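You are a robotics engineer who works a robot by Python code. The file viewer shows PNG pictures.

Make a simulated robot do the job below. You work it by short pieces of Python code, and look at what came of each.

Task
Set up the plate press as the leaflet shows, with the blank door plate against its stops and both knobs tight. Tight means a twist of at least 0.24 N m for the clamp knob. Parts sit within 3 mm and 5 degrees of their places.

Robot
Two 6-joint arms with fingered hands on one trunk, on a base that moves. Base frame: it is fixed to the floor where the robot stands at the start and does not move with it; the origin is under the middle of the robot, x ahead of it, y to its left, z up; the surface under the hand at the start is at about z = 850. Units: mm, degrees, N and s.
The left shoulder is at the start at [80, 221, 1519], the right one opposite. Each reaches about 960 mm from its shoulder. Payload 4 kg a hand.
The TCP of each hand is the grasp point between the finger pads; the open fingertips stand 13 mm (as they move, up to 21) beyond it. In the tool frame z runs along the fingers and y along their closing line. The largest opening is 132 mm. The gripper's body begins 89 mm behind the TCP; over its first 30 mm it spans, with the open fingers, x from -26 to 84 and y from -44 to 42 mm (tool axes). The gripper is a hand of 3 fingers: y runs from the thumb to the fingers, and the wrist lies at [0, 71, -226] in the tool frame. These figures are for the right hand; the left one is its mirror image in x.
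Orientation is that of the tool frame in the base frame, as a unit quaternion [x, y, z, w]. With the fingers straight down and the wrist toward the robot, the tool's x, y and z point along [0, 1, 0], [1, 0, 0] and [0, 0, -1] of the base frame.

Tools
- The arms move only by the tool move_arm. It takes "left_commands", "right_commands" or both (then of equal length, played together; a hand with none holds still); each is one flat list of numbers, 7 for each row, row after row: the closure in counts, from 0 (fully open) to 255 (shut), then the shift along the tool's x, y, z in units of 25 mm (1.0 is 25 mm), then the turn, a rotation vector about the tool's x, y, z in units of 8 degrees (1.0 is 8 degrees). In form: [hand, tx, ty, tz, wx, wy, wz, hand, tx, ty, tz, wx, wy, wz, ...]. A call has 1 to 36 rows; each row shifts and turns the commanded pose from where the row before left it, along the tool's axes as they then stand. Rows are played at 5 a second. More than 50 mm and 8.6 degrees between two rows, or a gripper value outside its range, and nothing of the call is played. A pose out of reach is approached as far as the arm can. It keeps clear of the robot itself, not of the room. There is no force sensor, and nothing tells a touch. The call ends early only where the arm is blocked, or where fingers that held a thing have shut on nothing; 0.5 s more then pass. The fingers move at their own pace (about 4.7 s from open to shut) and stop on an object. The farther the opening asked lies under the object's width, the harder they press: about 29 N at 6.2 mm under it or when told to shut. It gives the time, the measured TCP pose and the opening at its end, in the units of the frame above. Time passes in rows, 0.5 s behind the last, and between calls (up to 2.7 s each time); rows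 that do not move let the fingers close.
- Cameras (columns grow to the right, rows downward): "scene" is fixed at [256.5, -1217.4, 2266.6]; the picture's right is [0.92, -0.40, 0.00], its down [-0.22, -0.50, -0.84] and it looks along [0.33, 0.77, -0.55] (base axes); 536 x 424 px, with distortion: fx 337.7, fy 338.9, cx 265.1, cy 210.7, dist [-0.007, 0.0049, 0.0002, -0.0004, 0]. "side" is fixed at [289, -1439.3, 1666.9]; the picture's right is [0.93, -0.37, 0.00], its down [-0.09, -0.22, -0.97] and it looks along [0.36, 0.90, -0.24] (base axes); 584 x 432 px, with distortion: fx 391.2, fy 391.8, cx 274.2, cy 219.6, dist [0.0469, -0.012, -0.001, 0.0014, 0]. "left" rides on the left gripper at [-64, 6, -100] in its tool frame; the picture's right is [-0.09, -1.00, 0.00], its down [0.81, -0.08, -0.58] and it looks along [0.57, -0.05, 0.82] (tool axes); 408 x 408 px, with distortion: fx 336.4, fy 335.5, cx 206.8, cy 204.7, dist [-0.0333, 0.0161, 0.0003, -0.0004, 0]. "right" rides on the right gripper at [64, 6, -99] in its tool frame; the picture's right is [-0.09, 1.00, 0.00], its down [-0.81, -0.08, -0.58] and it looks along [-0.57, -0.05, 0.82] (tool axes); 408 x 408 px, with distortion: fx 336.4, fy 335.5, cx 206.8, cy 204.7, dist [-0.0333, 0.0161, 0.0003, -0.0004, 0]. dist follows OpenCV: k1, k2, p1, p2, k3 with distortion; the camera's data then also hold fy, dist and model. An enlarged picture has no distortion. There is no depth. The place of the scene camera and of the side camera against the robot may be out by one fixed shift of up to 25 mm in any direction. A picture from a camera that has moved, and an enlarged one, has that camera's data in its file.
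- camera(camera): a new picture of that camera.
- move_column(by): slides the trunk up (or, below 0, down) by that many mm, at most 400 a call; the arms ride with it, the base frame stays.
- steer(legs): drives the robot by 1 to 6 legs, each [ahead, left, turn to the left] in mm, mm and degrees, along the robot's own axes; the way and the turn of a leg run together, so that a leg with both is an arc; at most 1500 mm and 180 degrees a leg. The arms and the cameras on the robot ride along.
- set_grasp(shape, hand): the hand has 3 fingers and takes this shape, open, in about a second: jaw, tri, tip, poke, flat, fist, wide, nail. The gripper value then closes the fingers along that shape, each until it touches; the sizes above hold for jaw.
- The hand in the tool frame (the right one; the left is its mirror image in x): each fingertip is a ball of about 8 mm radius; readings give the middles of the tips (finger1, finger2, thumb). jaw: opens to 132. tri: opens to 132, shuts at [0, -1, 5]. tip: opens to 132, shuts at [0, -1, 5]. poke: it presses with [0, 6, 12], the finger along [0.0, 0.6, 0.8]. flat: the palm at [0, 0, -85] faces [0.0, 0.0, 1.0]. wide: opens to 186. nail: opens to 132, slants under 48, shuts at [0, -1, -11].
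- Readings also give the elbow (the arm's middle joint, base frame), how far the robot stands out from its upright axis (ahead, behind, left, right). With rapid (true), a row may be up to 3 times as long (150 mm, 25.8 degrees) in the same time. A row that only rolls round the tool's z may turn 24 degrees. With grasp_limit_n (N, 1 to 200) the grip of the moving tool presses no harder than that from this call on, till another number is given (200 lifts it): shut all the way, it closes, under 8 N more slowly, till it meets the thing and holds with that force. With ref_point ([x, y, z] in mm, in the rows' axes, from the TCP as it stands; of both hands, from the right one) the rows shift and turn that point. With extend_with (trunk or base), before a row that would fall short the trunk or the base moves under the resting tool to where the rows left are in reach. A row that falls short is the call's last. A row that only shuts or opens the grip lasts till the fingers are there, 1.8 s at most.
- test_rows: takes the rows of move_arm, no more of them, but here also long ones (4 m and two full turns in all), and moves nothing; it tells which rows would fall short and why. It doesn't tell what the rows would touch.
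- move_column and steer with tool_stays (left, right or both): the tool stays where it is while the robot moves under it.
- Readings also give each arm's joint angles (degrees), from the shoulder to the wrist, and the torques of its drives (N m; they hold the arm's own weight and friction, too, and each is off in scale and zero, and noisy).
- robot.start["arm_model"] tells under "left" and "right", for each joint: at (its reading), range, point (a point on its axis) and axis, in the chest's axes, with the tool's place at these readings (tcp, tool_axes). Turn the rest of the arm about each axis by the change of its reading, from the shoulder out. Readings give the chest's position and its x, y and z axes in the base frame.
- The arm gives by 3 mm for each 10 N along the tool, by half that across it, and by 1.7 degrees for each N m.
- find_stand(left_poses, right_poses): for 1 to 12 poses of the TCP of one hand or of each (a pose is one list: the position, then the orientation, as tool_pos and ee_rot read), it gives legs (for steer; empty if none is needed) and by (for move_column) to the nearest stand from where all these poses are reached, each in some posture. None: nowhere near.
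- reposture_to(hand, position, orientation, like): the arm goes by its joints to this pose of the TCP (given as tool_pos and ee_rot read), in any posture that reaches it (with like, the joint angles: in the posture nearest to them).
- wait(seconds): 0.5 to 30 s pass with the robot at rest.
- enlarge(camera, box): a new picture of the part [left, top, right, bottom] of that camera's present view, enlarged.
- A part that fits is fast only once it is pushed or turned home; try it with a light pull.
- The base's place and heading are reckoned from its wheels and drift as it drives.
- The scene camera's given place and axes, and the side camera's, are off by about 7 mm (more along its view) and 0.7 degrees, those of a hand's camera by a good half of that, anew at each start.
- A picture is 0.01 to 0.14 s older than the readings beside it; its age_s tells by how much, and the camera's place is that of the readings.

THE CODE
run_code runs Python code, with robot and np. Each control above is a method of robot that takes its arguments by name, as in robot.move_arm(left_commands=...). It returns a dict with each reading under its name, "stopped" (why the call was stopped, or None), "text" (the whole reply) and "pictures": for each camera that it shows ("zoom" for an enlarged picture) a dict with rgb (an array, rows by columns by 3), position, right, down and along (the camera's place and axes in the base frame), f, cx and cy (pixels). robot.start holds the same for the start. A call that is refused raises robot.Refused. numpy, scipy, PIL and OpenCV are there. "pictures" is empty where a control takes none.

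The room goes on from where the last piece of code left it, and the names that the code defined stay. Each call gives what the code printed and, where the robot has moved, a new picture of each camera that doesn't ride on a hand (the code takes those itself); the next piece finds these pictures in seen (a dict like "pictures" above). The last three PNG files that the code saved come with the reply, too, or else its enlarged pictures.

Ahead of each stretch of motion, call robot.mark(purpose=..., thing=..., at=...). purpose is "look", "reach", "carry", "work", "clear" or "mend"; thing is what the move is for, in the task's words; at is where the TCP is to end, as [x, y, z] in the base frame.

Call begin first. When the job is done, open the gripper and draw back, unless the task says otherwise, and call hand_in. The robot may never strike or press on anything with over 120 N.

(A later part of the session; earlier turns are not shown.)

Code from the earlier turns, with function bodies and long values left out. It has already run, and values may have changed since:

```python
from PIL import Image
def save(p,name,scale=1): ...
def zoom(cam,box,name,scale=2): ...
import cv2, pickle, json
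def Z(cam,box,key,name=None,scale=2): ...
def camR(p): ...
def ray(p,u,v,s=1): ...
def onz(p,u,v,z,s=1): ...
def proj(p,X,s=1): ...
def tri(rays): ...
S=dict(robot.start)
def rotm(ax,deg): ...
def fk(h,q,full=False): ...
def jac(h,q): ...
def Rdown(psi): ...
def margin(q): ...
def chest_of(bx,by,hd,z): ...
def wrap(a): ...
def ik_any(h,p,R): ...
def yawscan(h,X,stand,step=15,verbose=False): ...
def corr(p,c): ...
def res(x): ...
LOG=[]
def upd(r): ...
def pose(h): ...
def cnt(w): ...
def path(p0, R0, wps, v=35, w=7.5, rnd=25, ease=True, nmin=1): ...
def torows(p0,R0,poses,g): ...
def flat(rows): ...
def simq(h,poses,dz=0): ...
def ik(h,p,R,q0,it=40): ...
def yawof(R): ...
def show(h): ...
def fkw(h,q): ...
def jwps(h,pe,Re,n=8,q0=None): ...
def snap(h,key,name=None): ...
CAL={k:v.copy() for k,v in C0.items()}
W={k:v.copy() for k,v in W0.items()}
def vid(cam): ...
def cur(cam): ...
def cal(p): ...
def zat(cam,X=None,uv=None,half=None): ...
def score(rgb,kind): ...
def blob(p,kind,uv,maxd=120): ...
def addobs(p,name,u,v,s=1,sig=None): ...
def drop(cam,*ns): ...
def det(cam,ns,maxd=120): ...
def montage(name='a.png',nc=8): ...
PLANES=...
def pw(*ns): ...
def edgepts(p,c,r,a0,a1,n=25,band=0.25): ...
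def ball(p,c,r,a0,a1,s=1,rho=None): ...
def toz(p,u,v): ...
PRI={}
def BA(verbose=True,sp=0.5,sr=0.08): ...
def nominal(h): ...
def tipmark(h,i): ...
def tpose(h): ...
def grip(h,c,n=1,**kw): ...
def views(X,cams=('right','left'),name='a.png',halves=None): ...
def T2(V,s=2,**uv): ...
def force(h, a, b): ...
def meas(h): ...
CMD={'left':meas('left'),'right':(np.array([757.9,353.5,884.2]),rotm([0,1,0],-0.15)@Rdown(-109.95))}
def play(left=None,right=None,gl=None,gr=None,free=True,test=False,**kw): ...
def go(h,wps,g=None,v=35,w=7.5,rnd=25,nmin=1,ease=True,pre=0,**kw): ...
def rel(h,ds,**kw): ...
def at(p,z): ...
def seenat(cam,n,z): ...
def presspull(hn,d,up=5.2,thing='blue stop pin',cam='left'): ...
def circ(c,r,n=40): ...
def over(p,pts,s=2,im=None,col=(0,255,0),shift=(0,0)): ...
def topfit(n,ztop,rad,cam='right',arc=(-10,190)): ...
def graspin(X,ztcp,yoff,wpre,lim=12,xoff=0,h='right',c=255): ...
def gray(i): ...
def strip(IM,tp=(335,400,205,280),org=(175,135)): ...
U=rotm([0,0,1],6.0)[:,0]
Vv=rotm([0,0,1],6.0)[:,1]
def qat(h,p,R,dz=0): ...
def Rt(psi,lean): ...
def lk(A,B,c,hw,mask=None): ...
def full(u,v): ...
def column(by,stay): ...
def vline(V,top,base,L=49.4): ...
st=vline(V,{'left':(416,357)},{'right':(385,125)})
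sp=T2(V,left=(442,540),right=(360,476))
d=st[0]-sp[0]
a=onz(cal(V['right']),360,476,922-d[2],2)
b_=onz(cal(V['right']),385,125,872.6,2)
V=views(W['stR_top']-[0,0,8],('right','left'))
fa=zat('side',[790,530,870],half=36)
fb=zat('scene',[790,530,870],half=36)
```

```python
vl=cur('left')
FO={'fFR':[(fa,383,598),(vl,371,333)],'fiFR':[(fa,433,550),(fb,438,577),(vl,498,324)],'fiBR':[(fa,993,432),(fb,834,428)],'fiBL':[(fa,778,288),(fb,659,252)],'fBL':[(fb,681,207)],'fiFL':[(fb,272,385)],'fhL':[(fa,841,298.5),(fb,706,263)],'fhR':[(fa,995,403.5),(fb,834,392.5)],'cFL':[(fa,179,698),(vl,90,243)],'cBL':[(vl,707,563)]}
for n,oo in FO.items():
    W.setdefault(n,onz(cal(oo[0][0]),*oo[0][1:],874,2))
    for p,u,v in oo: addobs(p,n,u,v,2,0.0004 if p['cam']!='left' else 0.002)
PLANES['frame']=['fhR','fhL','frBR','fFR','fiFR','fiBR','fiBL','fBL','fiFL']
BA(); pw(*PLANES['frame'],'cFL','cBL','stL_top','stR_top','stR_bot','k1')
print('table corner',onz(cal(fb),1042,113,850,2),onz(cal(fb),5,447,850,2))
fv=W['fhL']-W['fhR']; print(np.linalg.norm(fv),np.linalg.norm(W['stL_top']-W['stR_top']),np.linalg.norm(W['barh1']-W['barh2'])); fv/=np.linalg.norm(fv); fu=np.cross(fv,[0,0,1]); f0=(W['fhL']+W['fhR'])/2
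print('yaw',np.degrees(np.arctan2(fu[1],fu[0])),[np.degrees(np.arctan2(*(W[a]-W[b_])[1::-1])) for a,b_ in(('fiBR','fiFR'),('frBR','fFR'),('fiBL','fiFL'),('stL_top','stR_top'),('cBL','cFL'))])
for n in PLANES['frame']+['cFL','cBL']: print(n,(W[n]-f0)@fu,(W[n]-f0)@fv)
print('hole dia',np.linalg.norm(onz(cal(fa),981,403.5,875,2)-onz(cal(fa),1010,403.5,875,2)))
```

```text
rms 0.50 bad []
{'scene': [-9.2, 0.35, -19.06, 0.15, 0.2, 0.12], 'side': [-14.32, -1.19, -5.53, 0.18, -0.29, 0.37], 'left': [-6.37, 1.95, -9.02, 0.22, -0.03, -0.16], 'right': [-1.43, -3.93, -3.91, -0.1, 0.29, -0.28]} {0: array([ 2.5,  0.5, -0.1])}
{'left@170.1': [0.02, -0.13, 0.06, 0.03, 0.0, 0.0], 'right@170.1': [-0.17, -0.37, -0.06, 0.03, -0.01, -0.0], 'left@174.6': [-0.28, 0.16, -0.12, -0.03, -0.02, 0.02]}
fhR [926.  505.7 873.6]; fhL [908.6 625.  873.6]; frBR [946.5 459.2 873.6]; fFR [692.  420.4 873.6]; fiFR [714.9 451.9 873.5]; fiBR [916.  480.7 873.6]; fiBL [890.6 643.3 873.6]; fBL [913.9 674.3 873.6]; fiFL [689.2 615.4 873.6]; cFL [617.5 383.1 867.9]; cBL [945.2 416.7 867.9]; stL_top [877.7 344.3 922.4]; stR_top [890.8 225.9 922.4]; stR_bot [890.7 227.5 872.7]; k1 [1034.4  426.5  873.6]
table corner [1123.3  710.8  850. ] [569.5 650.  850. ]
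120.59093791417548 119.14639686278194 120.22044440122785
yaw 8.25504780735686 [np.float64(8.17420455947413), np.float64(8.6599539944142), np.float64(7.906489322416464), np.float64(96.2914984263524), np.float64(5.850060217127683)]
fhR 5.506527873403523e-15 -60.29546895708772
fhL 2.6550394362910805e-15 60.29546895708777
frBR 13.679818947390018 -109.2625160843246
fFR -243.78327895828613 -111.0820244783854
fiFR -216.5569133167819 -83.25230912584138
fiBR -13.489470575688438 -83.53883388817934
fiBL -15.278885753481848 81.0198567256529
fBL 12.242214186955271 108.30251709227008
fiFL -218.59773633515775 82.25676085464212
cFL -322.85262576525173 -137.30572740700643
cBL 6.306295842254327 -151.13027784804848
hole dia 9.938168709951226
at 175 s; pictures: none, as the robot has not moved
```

```python
fy=8.2; fu=rotm([0,0,1],fy)[:,0]; fv=rotm([0,0,1],fy)[:,1]
gF=f0-115*fu-96.8*fv; RF=Rt(fy-90,-7)
RW=Rdown(-142)@rotm([0,1,0],-22); print(RW[:,2],qat('right',[945,75,990],RW),qat('left',at(gF,869),RF))
s0=(W['stL_top']+W['stR_top'])/2; gP=s0-115*U-96.8*Vv; RFP=Rt(6-90,-7); print(gF,gP,qat('left',at(gP,955),RFP),qat('left',at(gP,899),RFP))
PR=[CMD['right']]*3+path(*CMD['right'],[(at(CMD['right'][0],955),None),([945,75,990],RW)],v=[16,25],rnd=15)
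PL=path(*CMD['left'],[(at(gF+fv,925),RF),(at(gF+fv,900),RF)],v=[12,8],w=5,rnd=15)
print(len(PL),len(PR)); 
robot.mark(purpose='reach',thing='screen frame',at=at(gF,869).tolist())
play(left=PL,right=PR,gl=cnt(35),gr=cnt(40))
save(cur('left'),'a.png',2); V=dict(side=zat('side',at(gF,890),half=25),right=zat('right',at(gF,890),half=40)); save(V['side'],'b.png',2)
Image.fromarray(cv2.resize(np.hstack([V['right']['rgb'],cur('right')['rgb']]),None,fx=2,fy=2,interpolation=cv2.INTER_CUBIC)).save('c.png')
```

```text
[-0.2  0.3 -0.9] [  9.8  16.1  84.6  40.6 -81.7 146.8] [ -17.     7.5   76.8  -44.4 -100.3  -72.4]
[817.3 453.1 873.6] [780.  176.8 922.4] [ -49.5   22.1   71.1  -35.9 -126.7  -53.3] [ -49.5   23.6   59.4  -32.2 -118.2  -46.5]
18 17
left t 178.6 p [817.3 455.3 900.5] yaw -82.0 lean [-1.06, 6.92] w 35.0 tips [[-11.8, 25.9, 5.3], [11.7, 25.0, 5.4], [0.0, -26.5, 3.9]] 
   q [-16.8, 5.8, 0.0, 84.6, -45.4, -104.2, -76.9] tq [-0.76, 8.06, -0.56, 6.95, -0.53, -0.08, 0.1] chest [364.9, 213.7, 1522.1]
   meas [818.  455.7 899.9] off [ 0.8  1.5 -0.1] [-0.08, 0.13, -0.16]
right t 178.6 p [946.   74.2 990.7] yaw -141.8 lean [-13.42, 16.89] w 40.0 tips [[11.7, 27.5, -11.3], [-11.7, 28.3, -11.2], [-0.2, -28.6, -12.4]] 
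   q [10.0, 15.7, 0.0, 85.6, 40.8, -82.4, 146.9] tq [3.44, 21.48, 0.1, 7.56, 0.78, 0.1, 0.16] chest [364.9, 213.7, 1522.1]
   meas [947.1  74.1 990.3] off [ 2.1 -0.9  0.3] [0.02, 0.17, 0.21]
at 179 s; pictures: scene, side, a.png, b.png, c.png
```

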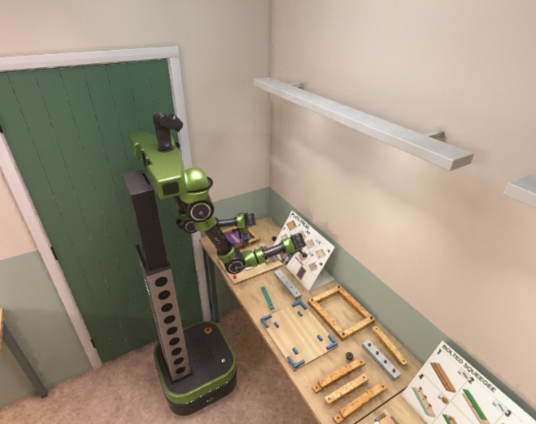

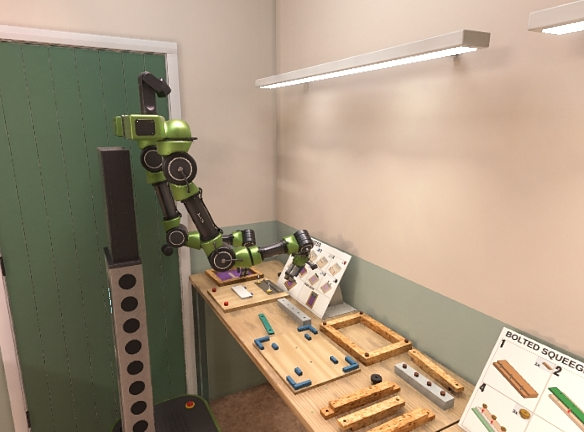

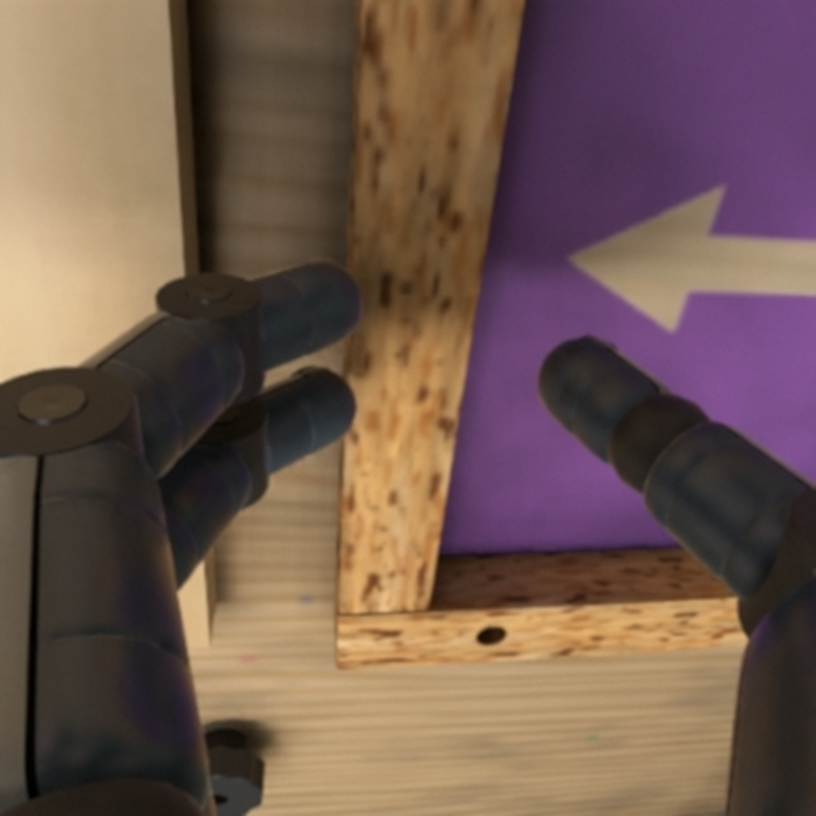

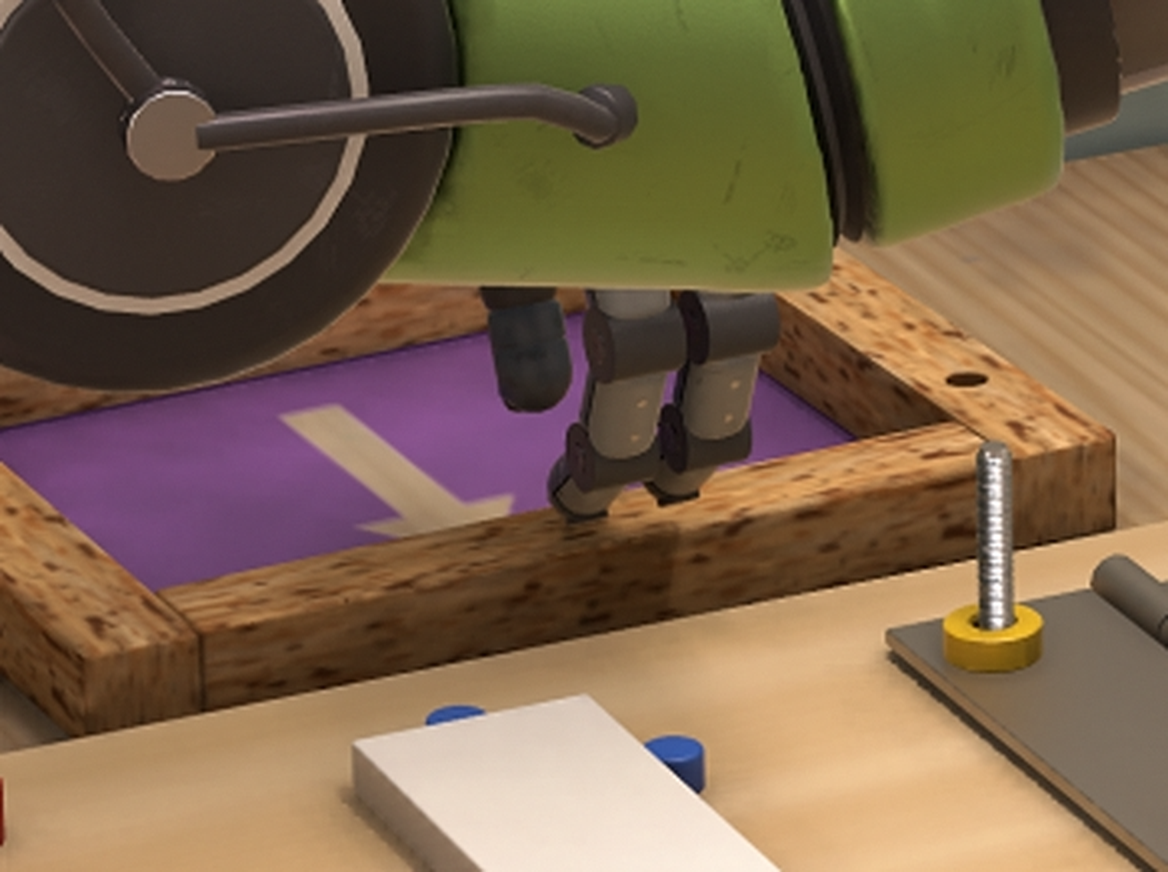

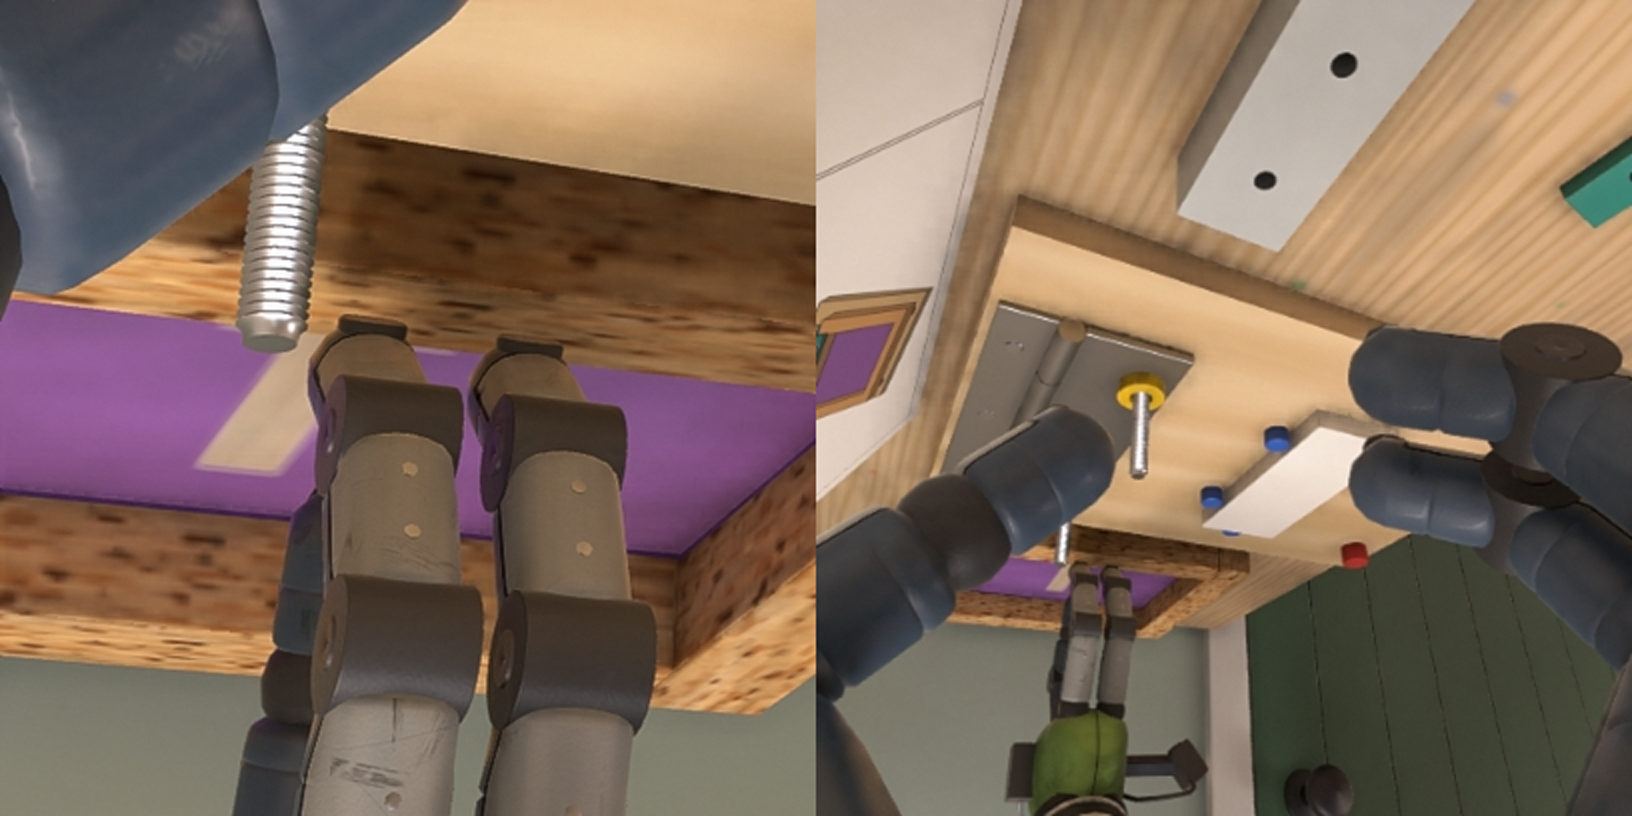

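```python
vl=cur('left'); vr=cur('right')
for n,u,v in(('fhR',491,635),('frBR',338,668),('fiBR',430,610),('cBL',211,647),('pink',247,658)): addobs(vl,n,u,v,2,.002)
addobs(V['right'],'stL_top',270,341,2)
for n,u,v in(('hgR',1194-816,360),('hoA',1281-816,251),('hoB',1178-816,213),('cBR',1013-816,224),('stR_top',1138-816,474),('fFR',1250-816,570)): addobs(vr,n,u,v,2,.002)
zl=zat('left',uv=(220,185),half=90); rr=[8.1,8.1,8.8]; im=cv2.resize(zl['rgb'],None,fx=2,fy=2)
for i,(c,arc) in enumerate((((319,304),(-30,50)),((317,405),(-30,50)),((581,381),(140,220)))):
    n=tipmark('left',i); d=np.linalg.norm(PRI[n][1]-CAL['left'][:3])
    b=ball(zl,toz(zl,*c),rr[i]/d*zl['f'],*arc,rho=rr[i]/d); addobs(zl,n,*b[0],sig=0.004); print(b[:3],proj(cal(zl),tpose('left')[0]+tpose('left')[1]@np.array(S['left_fingertips'][i])))
    for e in b[3]: cv2.circle(im,tuple(int(x) for x in e*2+.5),1,(0,255,0),-1)
addobs(V['side'],tipmark('left',2),532,370,2,.0005)
Image.fromarray(im).save('a.png'); BA(); pw('fhR','fhL','stL_top','stR_top','spot','hB1')
tp,R=tpose('left'); print(tp,CMD['left'][0])
for u,v in((359,0),(350,240),(340,614),(524,0),(485,260),(430,610)): print((onz(cal(vl),u,v,874,2)-tp)@fu,(onz(cal(vl),u,v,874,2)-tp)@fv)
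print('board edge',(onz(cal(vl),183,250,868,2)-tp)@fv)
```

```text
(array([ 64.7, 128.2]), np.float64(0.06401919172172982), np.float64(0.5887295902757171)) [[ 63.1 121.2]]
(array([ 64. , 245.4]), np.float64(0.05852598391513833), np.float64(0.38334859862918236)) [[ 66.7 239.6]]
(array([364.4, 217.4]), np.float64(0.06468866676321415), np.float64(0.2240599979923509)) [[362.7 212.7]]
rms 0.55 bad []
{'scene': [-13.75, -1.6, -20.08, 0.09, 0.33, 0.07], 'side': [-17.35, -2.46, -7.1, 0.14, -0.19, 0.31], 'left': [-6.33, 1.01, -8.56, 0.18, -0.02, -0.15], 'right': [-1.55, -4.18, -3.57, -0.08, 0.37, -0.19]} {0: array([ 2.4,  0.6, -0.1])}
{'left@174.6': [-0.26, 0.39, -0.15, -0.05, -0.01, 0.0], 'left@178.6': [0.39, -0.54, -0.03, 0.06, 0.04, 0.01], 'right@178.6': [0.32, -0.04, 0.54, 0.03, 0.07, 0.04]}
fhR [926.6 505.  872.8]; fhL [909.4 624.8 872.8]; stL_top [878.4 344.9 921.9]; stR_top [891.1 225.6 921.8]; spot [ 653.7 -120.8  849.5]; hB1 [756.3 349.4 867.2]
[817.7 456.2 899.3] [817.5 454.7 900. ]
-59.28294888508985 -18.31721772592029
-17.363444576639562 -18.16366456055792
99.54476637752106 -16.778724264795155
-61.711587229631306 9.739910773862318
-14.313028336017897 10.157244162393162
99.24821090533837 10.608052370788378
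board edge -52.02217020810228
at 179 s; pictures: a.png
```

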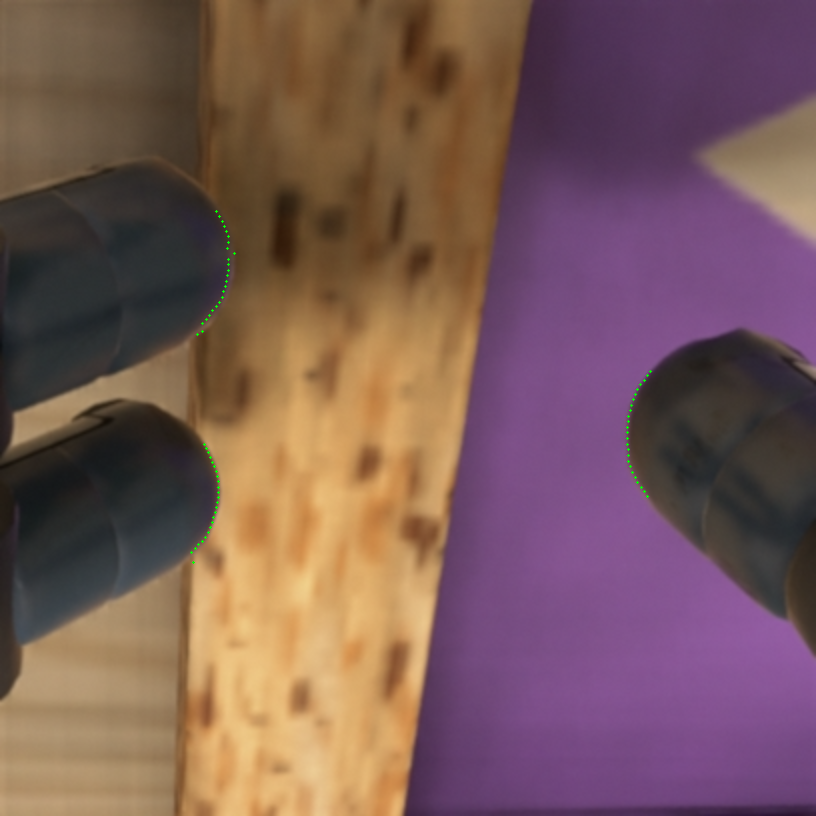

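```python
p,R=CMD['left']; d=-4.0*fv-2*fu; Rn=rotm([0,0,1],0.4)@R
go('left',[(at(p+d,889),Rn),(at(p+d,869.3),Rn)],v=7,rnd=4,free=False); refL=LOG[-1]
za=cur('left')
play(left=[CMD['left']],gl=255,grasp_limit_n=200,free=False)
Image.fromarray(cv2.resize(np.hstack([za['rgb'],cur('left')['rgb']]),None,fx=2,fy=2,interpolation=cv2.INTER_CUBIC)).save('a.png'); save(zat('side',at(gF,880),half=30),'b.png',2)
```

```text
left t 180.4 p [815.  451.6 869.4] yaw -81.6 lean [-1.31, 6.9] w 35.0 tips [[-11.8, 25.9, 5.3], [11.7, 25.0, 5.4], [0.0, -26.5, 3.9]] 
   q [-17.4, 6.6, 0.0, 78.4, -44.3, -101.2, -72.2] tq [-0.93, 8.54, -0.22, 6.31, -0.45, -0.15, 0.07] chest [365.0, 213.6, 1522.1]
   meas [815.7 451.6 868.9] off [-0.4  1.2 -0.4] [0.05, 0.21, -0.04]
left t 182.0 p [816.2 452.3 868. ] yaw -81.4 lean [-1.31, 6.67] w 25.5 tips [[-12.3, 19.3, 4.3], [12.3, 19.9, 3.9], [0.0, -20.0, 3.1]] 
   q [-17.3, 6.5, 0.0, 78.4, -44.1, -101.0, -72.3] tq [-1.2, 9.57, -0.27, 7.5, -0.87, -0.5, -0.01] chest [365.2, 213.9, 1522.1]
   meas [815.7 452.5 867.6] off [-0.3  2.  -1.7] [-0.23, 0.17, 0.06]
at 182 s; pictures: scene, side, a.png, b.png
```

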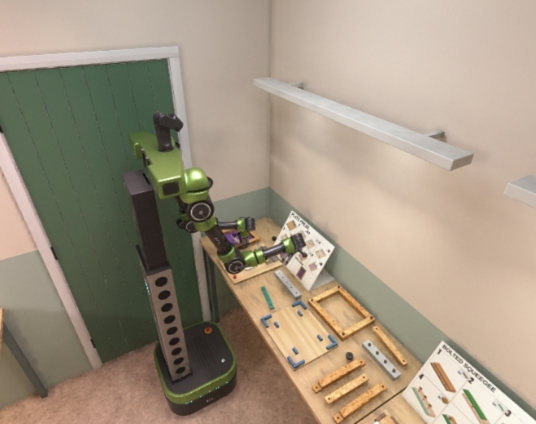

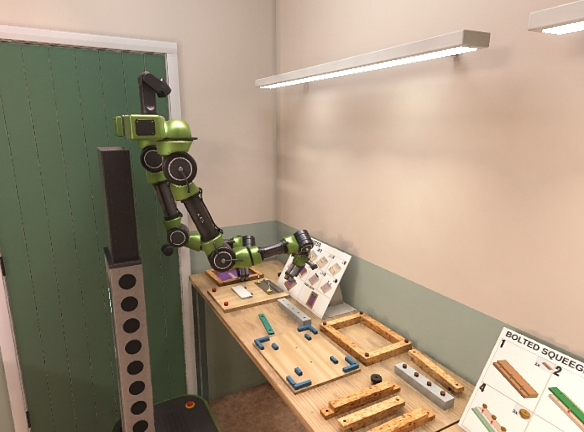

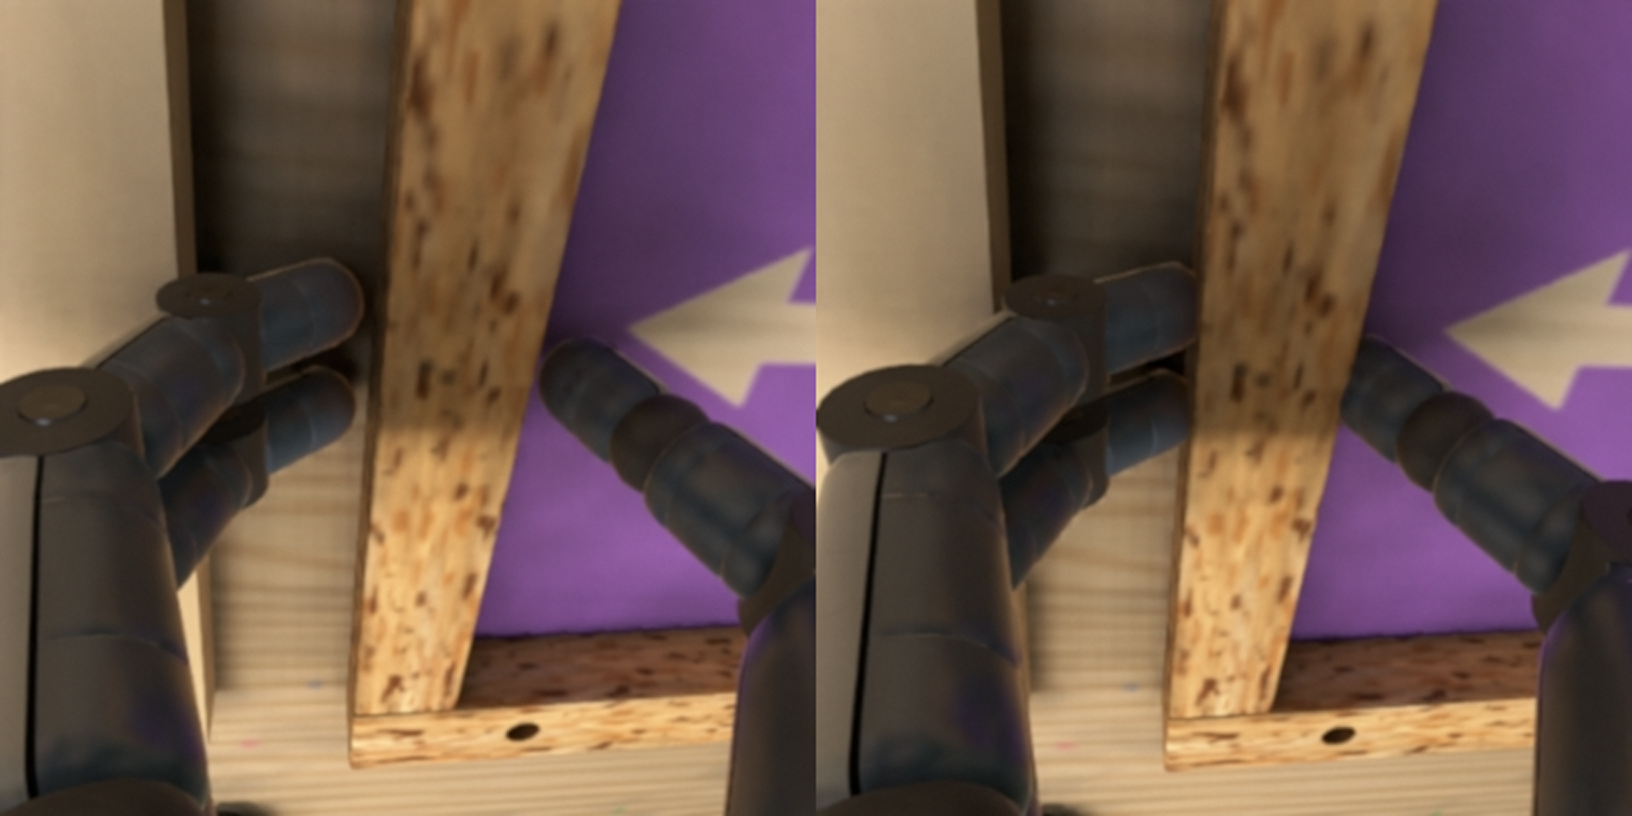

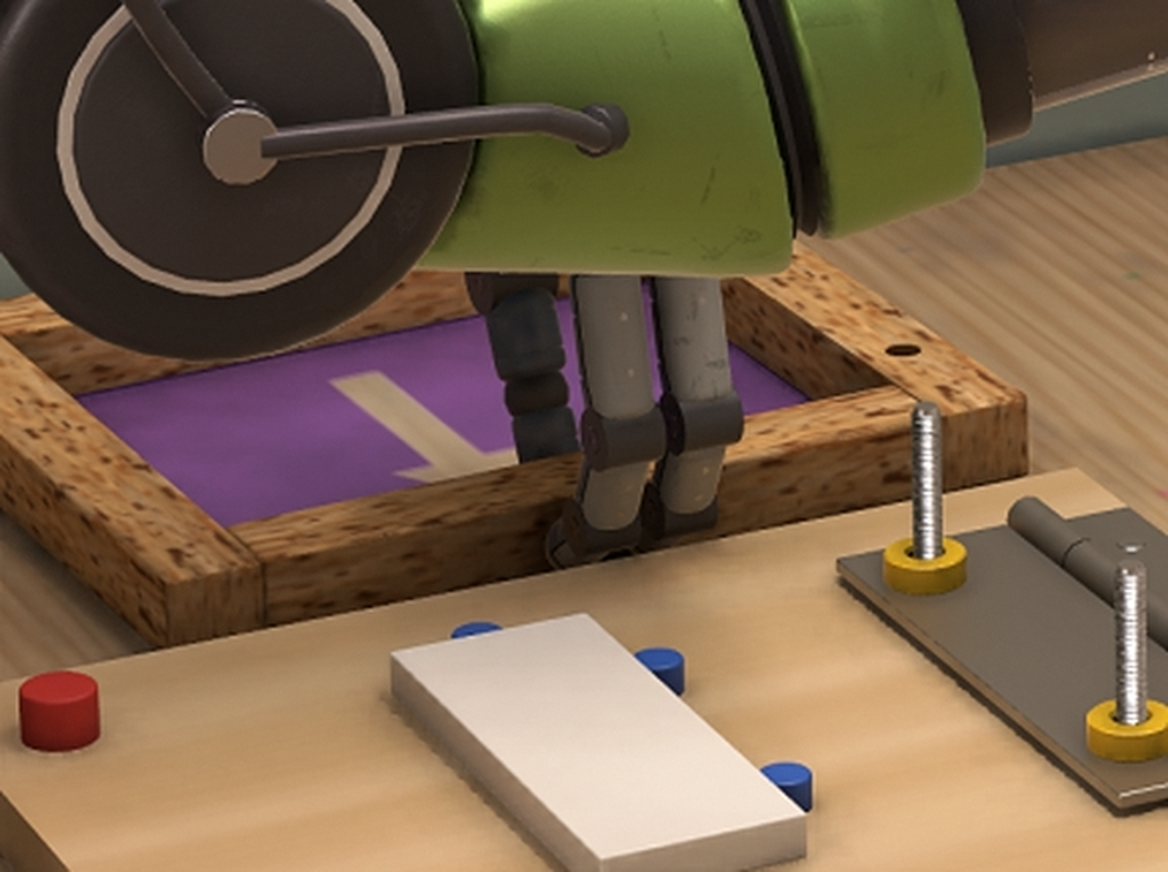

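```python
import inspect
for h in('left','right'): show(h)
print(S['robot x, y, heading'],S['stands out'],S['trunk travel left (down, up)'],S['left_elbow'],S['right_elbow'])
save(cur('scene'),'a.png',2);save(cur('side'),'b.png',2);save(cur('left'),'c.png',2)
print(CMD, gP, s0, U, Vv, f0, fu, fv)
```

```text
left t 182.0 p [816.2 452.3 868. ] yaw -81.4 lean [-1.31, 6.67] w 25.5 tips [[-12.3, 19.3, 4.3], [12.3, 19.9, 3.9], [0.0, -20.0, 3.1]] 
   q [-17.3, 6.5, 0.0, 78.4, -44.1, -101.0, -72.3] tq [-1.2, 9.57, -0.27, 7.5, -0.87, -0.5, -0.01] chest [365.2, 213.9, 1522.1]
right t 182.0 p [946.1  74.4 990.5] yaw -141.7 lean [-13.68, 16.88] w 40.0 tips [[11.7, 27.5, -11.3], [-11.7, 28.3, -11.2], [-0.2, -28.6, -12.4]] 
   q [10.0, 15.7, 0.0, 85.7, 40.7, -82.4, 146.9] tq [2.67, 20.98, 0.88, 7.9, 0.72, 0.25, 0.2] chest [365.2, 213.9, 1522.1]
[362.2, 211.1, 5.5] [654.0, 290.0, 310.0, 367.0] [-774.0, 66.0] [498.8, 425.2, 1152.9] [598.4, -8.8, 1171.1]
{'left': (array([816.1, 450.5, 869.3]), array([[ 1. ,  0.1, -0. ],
       [ 0.1, -1. ,  0.1],
       [-0. , -0.1, -1. ]])), 'right': (array([945.8,  74.6, 990.1]), array([[ 0.6, -0.8, -0.2],
       [-0.7, -0.6,  0.3],
       [-0.4,  0. , -0.9]]))} [780.  176.8 922.4] [884.2 285.1 922.4] [1.  0.1 0. ] [-0.1  1.   0. ] [917.3 565.3 873.6] [1.  0.1 0. ] [-0.1  1.   0. ]
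at 182 s; pictures: a.png, b.png, c.png
```

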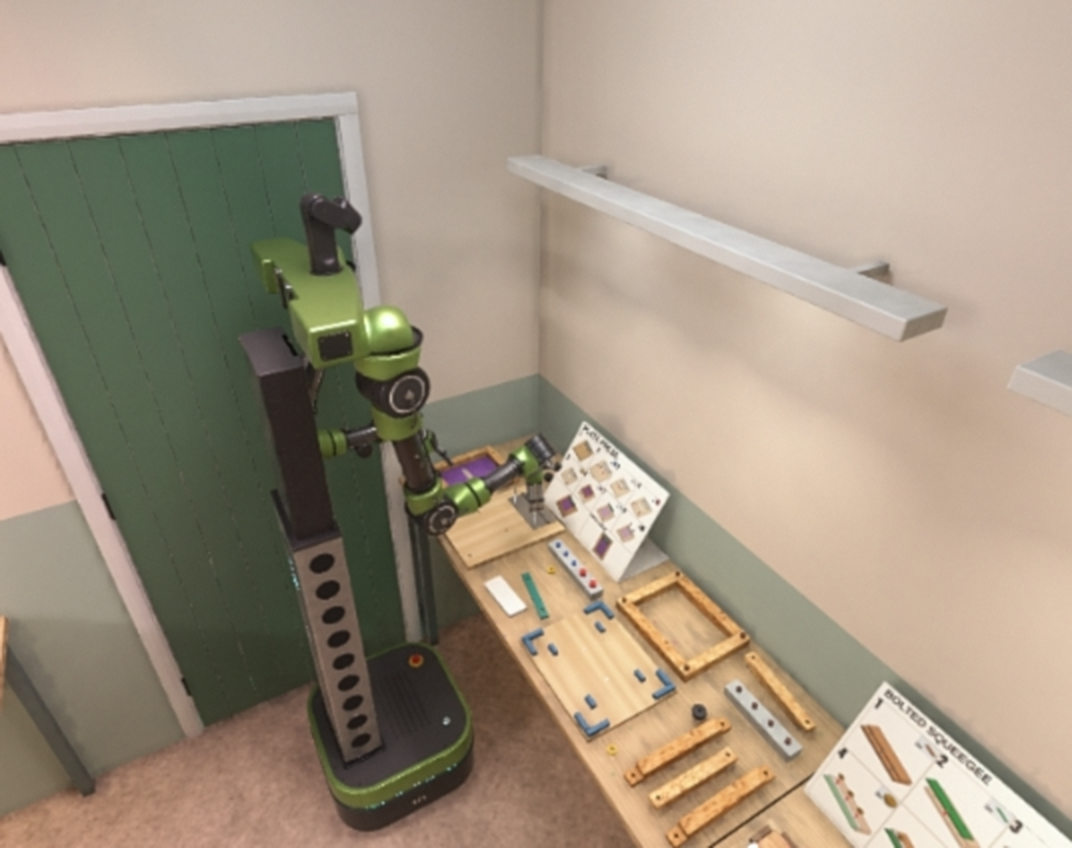

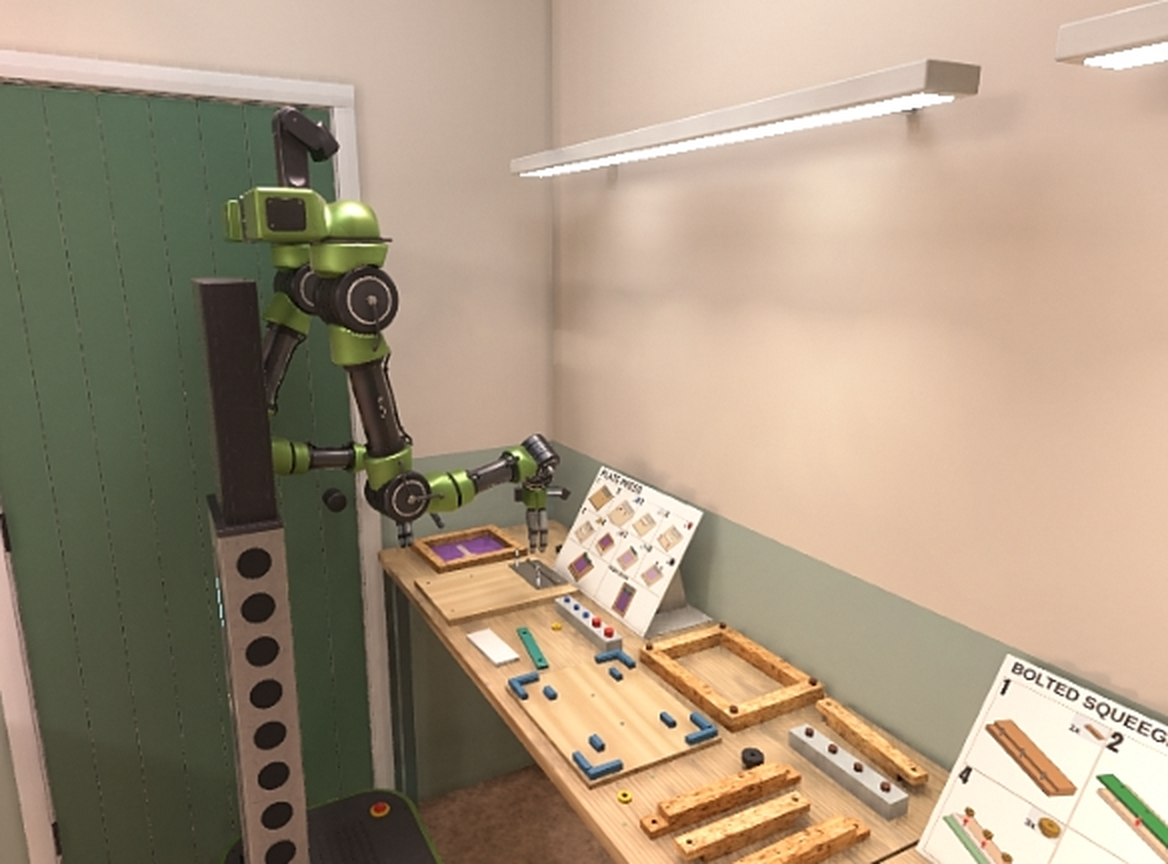

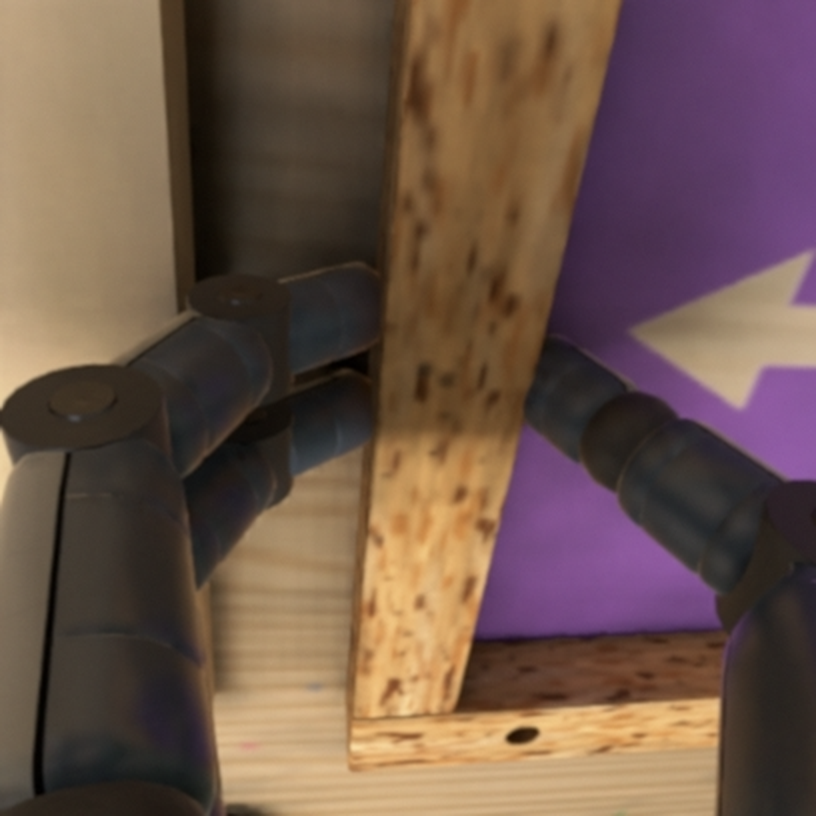

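```python
Vb=views((815,550,875),('side','scene'),halves={'side':45,'scene':45}); imL0=cur('left')['rgb'].copy(); PL0=meas('left')
robot.mark(purpose='carry',thing='screen frame',at=[778,177,899])
rel('left',[(0,0,25)],v=5,free=False)
print(force('left',refL,LOG[-1]))
Va=views((815,550,875),('side','scene'),halves={'side':45,'scene':45})
Image.fromarray(np.vstack([Vb['side']['rgb'],Va['side']['rgb']])).resize((876,1296)).save('a.png')
save(cur('left'),'c.png',2)
```

```text
left t 184.7 p [817.2 451.8 893.7] yaw -81.5 lean [-1.19, 6.8] w 25.7 tips [[-12.4, 19.0, 3.8], [12.2, 18.7, 3.8], [0.0, -20.0, 3.1]] 
   q [-17.2, 6.0, 0.0, 83.4, -45.0, -104.1, -75.5] tq [-0.32, 9.57, -0.47, 7.83, -1.25, -0.39, 0.13] chest [365.4, 213.9, 1522.1]
   meas [816.  451.7 893. ] off [-0.1  1.2 -1.3] [-0.14, 0.09, -0.06]
[ 0.2 -1.8 -4.8]
at 185 s; pictures: scene, side, b.png, a.png, c.png
```

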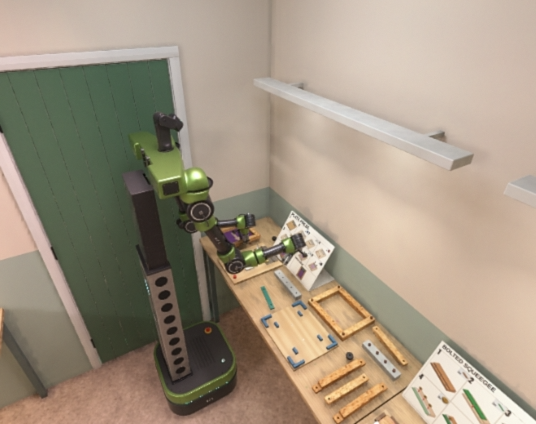

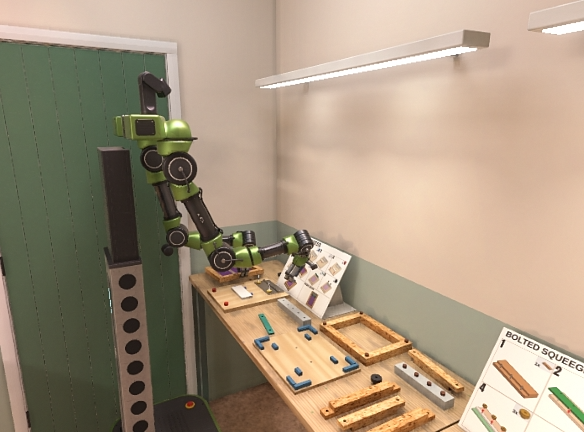

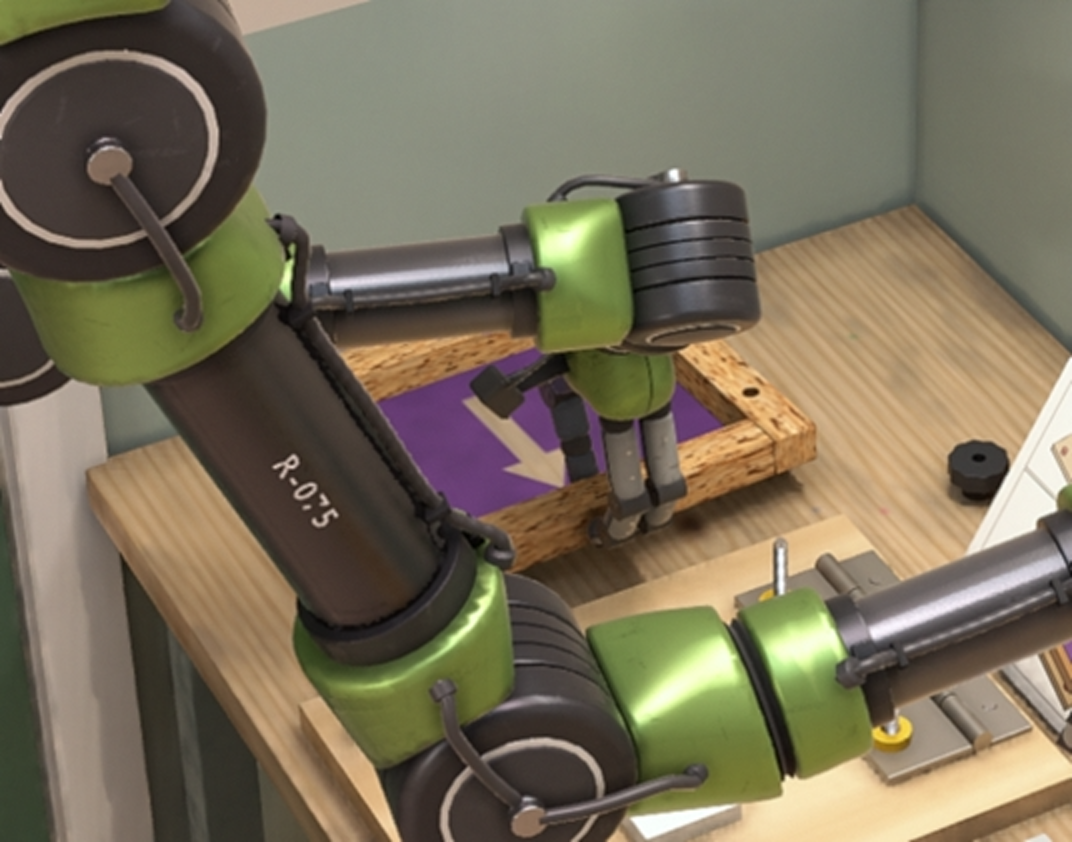

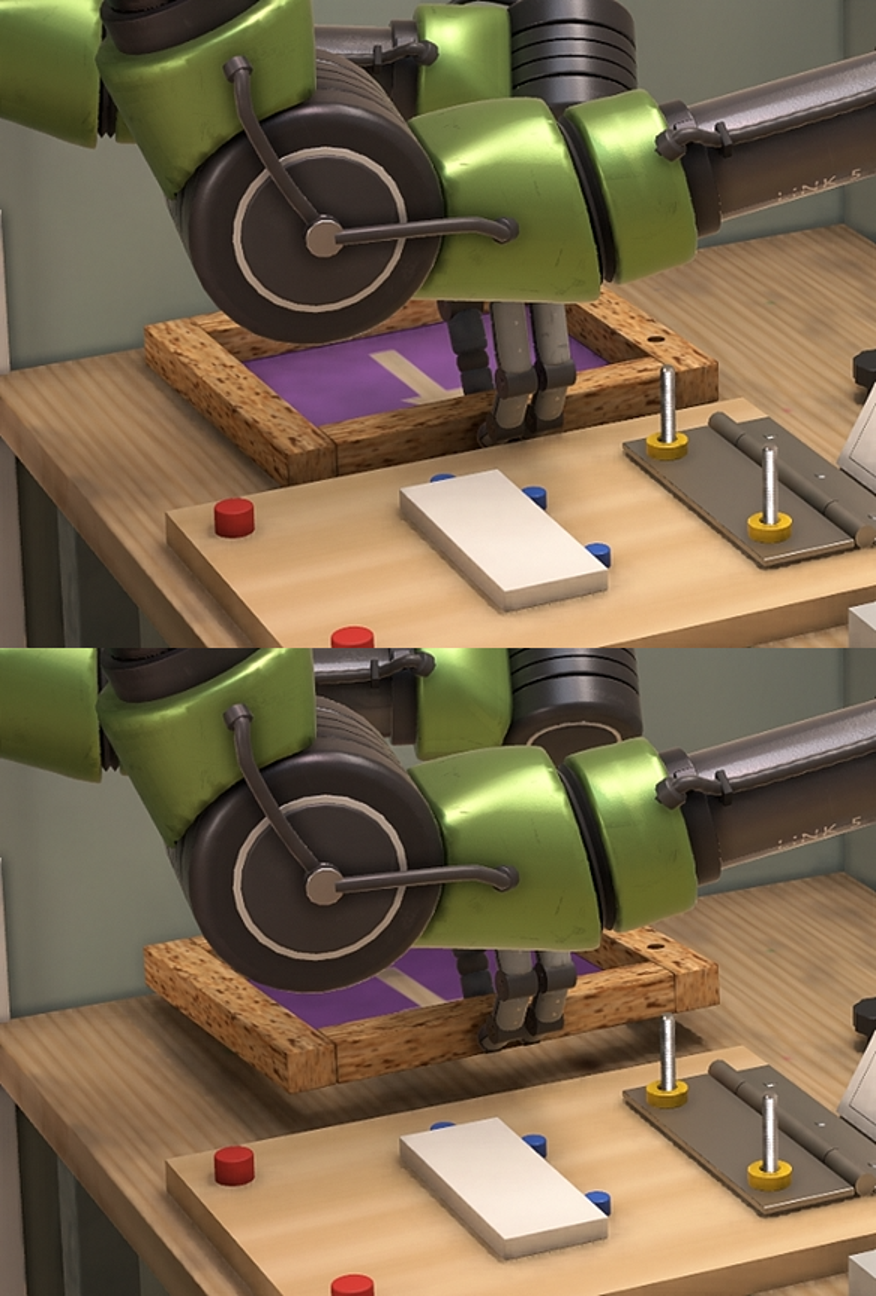

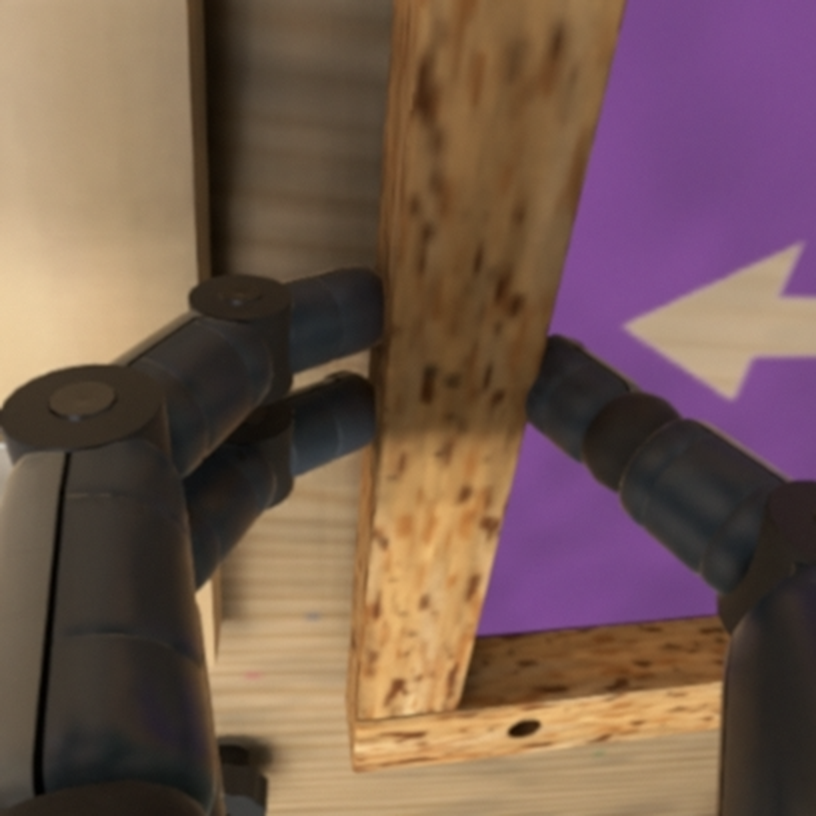

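```python
column(63,None)
Va2=views((815,550,935),('side',),halves={'side':45})
save(cur('left'),'c.png',2)
```

```text
left t 185.9 p [816.2 452.2 955.9] yaw -81.5 lean [-1.31, 6.79] w 25.9 tips [[-12.4, 19.0, 3.8], [12.2, 18.7, 3.8], [0.0, -20.0, 3.1]] 
   q [-17.3, 6.0, 0.0, 83.3, -44.9, -104.1, -75.4] tq [-1.26, 9.39, -0.53, 8.75, -1.19, -0.61, 0.0] chest [364.9, 213.3, 1583.2]
right t 185.9 p [ 947.    75.1 1051.7] yaw -141.7 lean [-13.68, 16.88] w 40.0 tips [[11.7, 27.5, -11.3], [-11.7, 28.3, -11.2], [-0.2, -28.6, -12.4]] 
   q [9.9, 15.7, 0.0, 85.5, 40.7, -82.3, 146.8] tq [2.97, 20.84, 1.43, 9.91, 0.77, 0.07, 0.33] chest [364.9, 213.3, 1583.2]
[-837.0, 3.0]
at 186 s; pictures: scene, side, a.png, c.png
```

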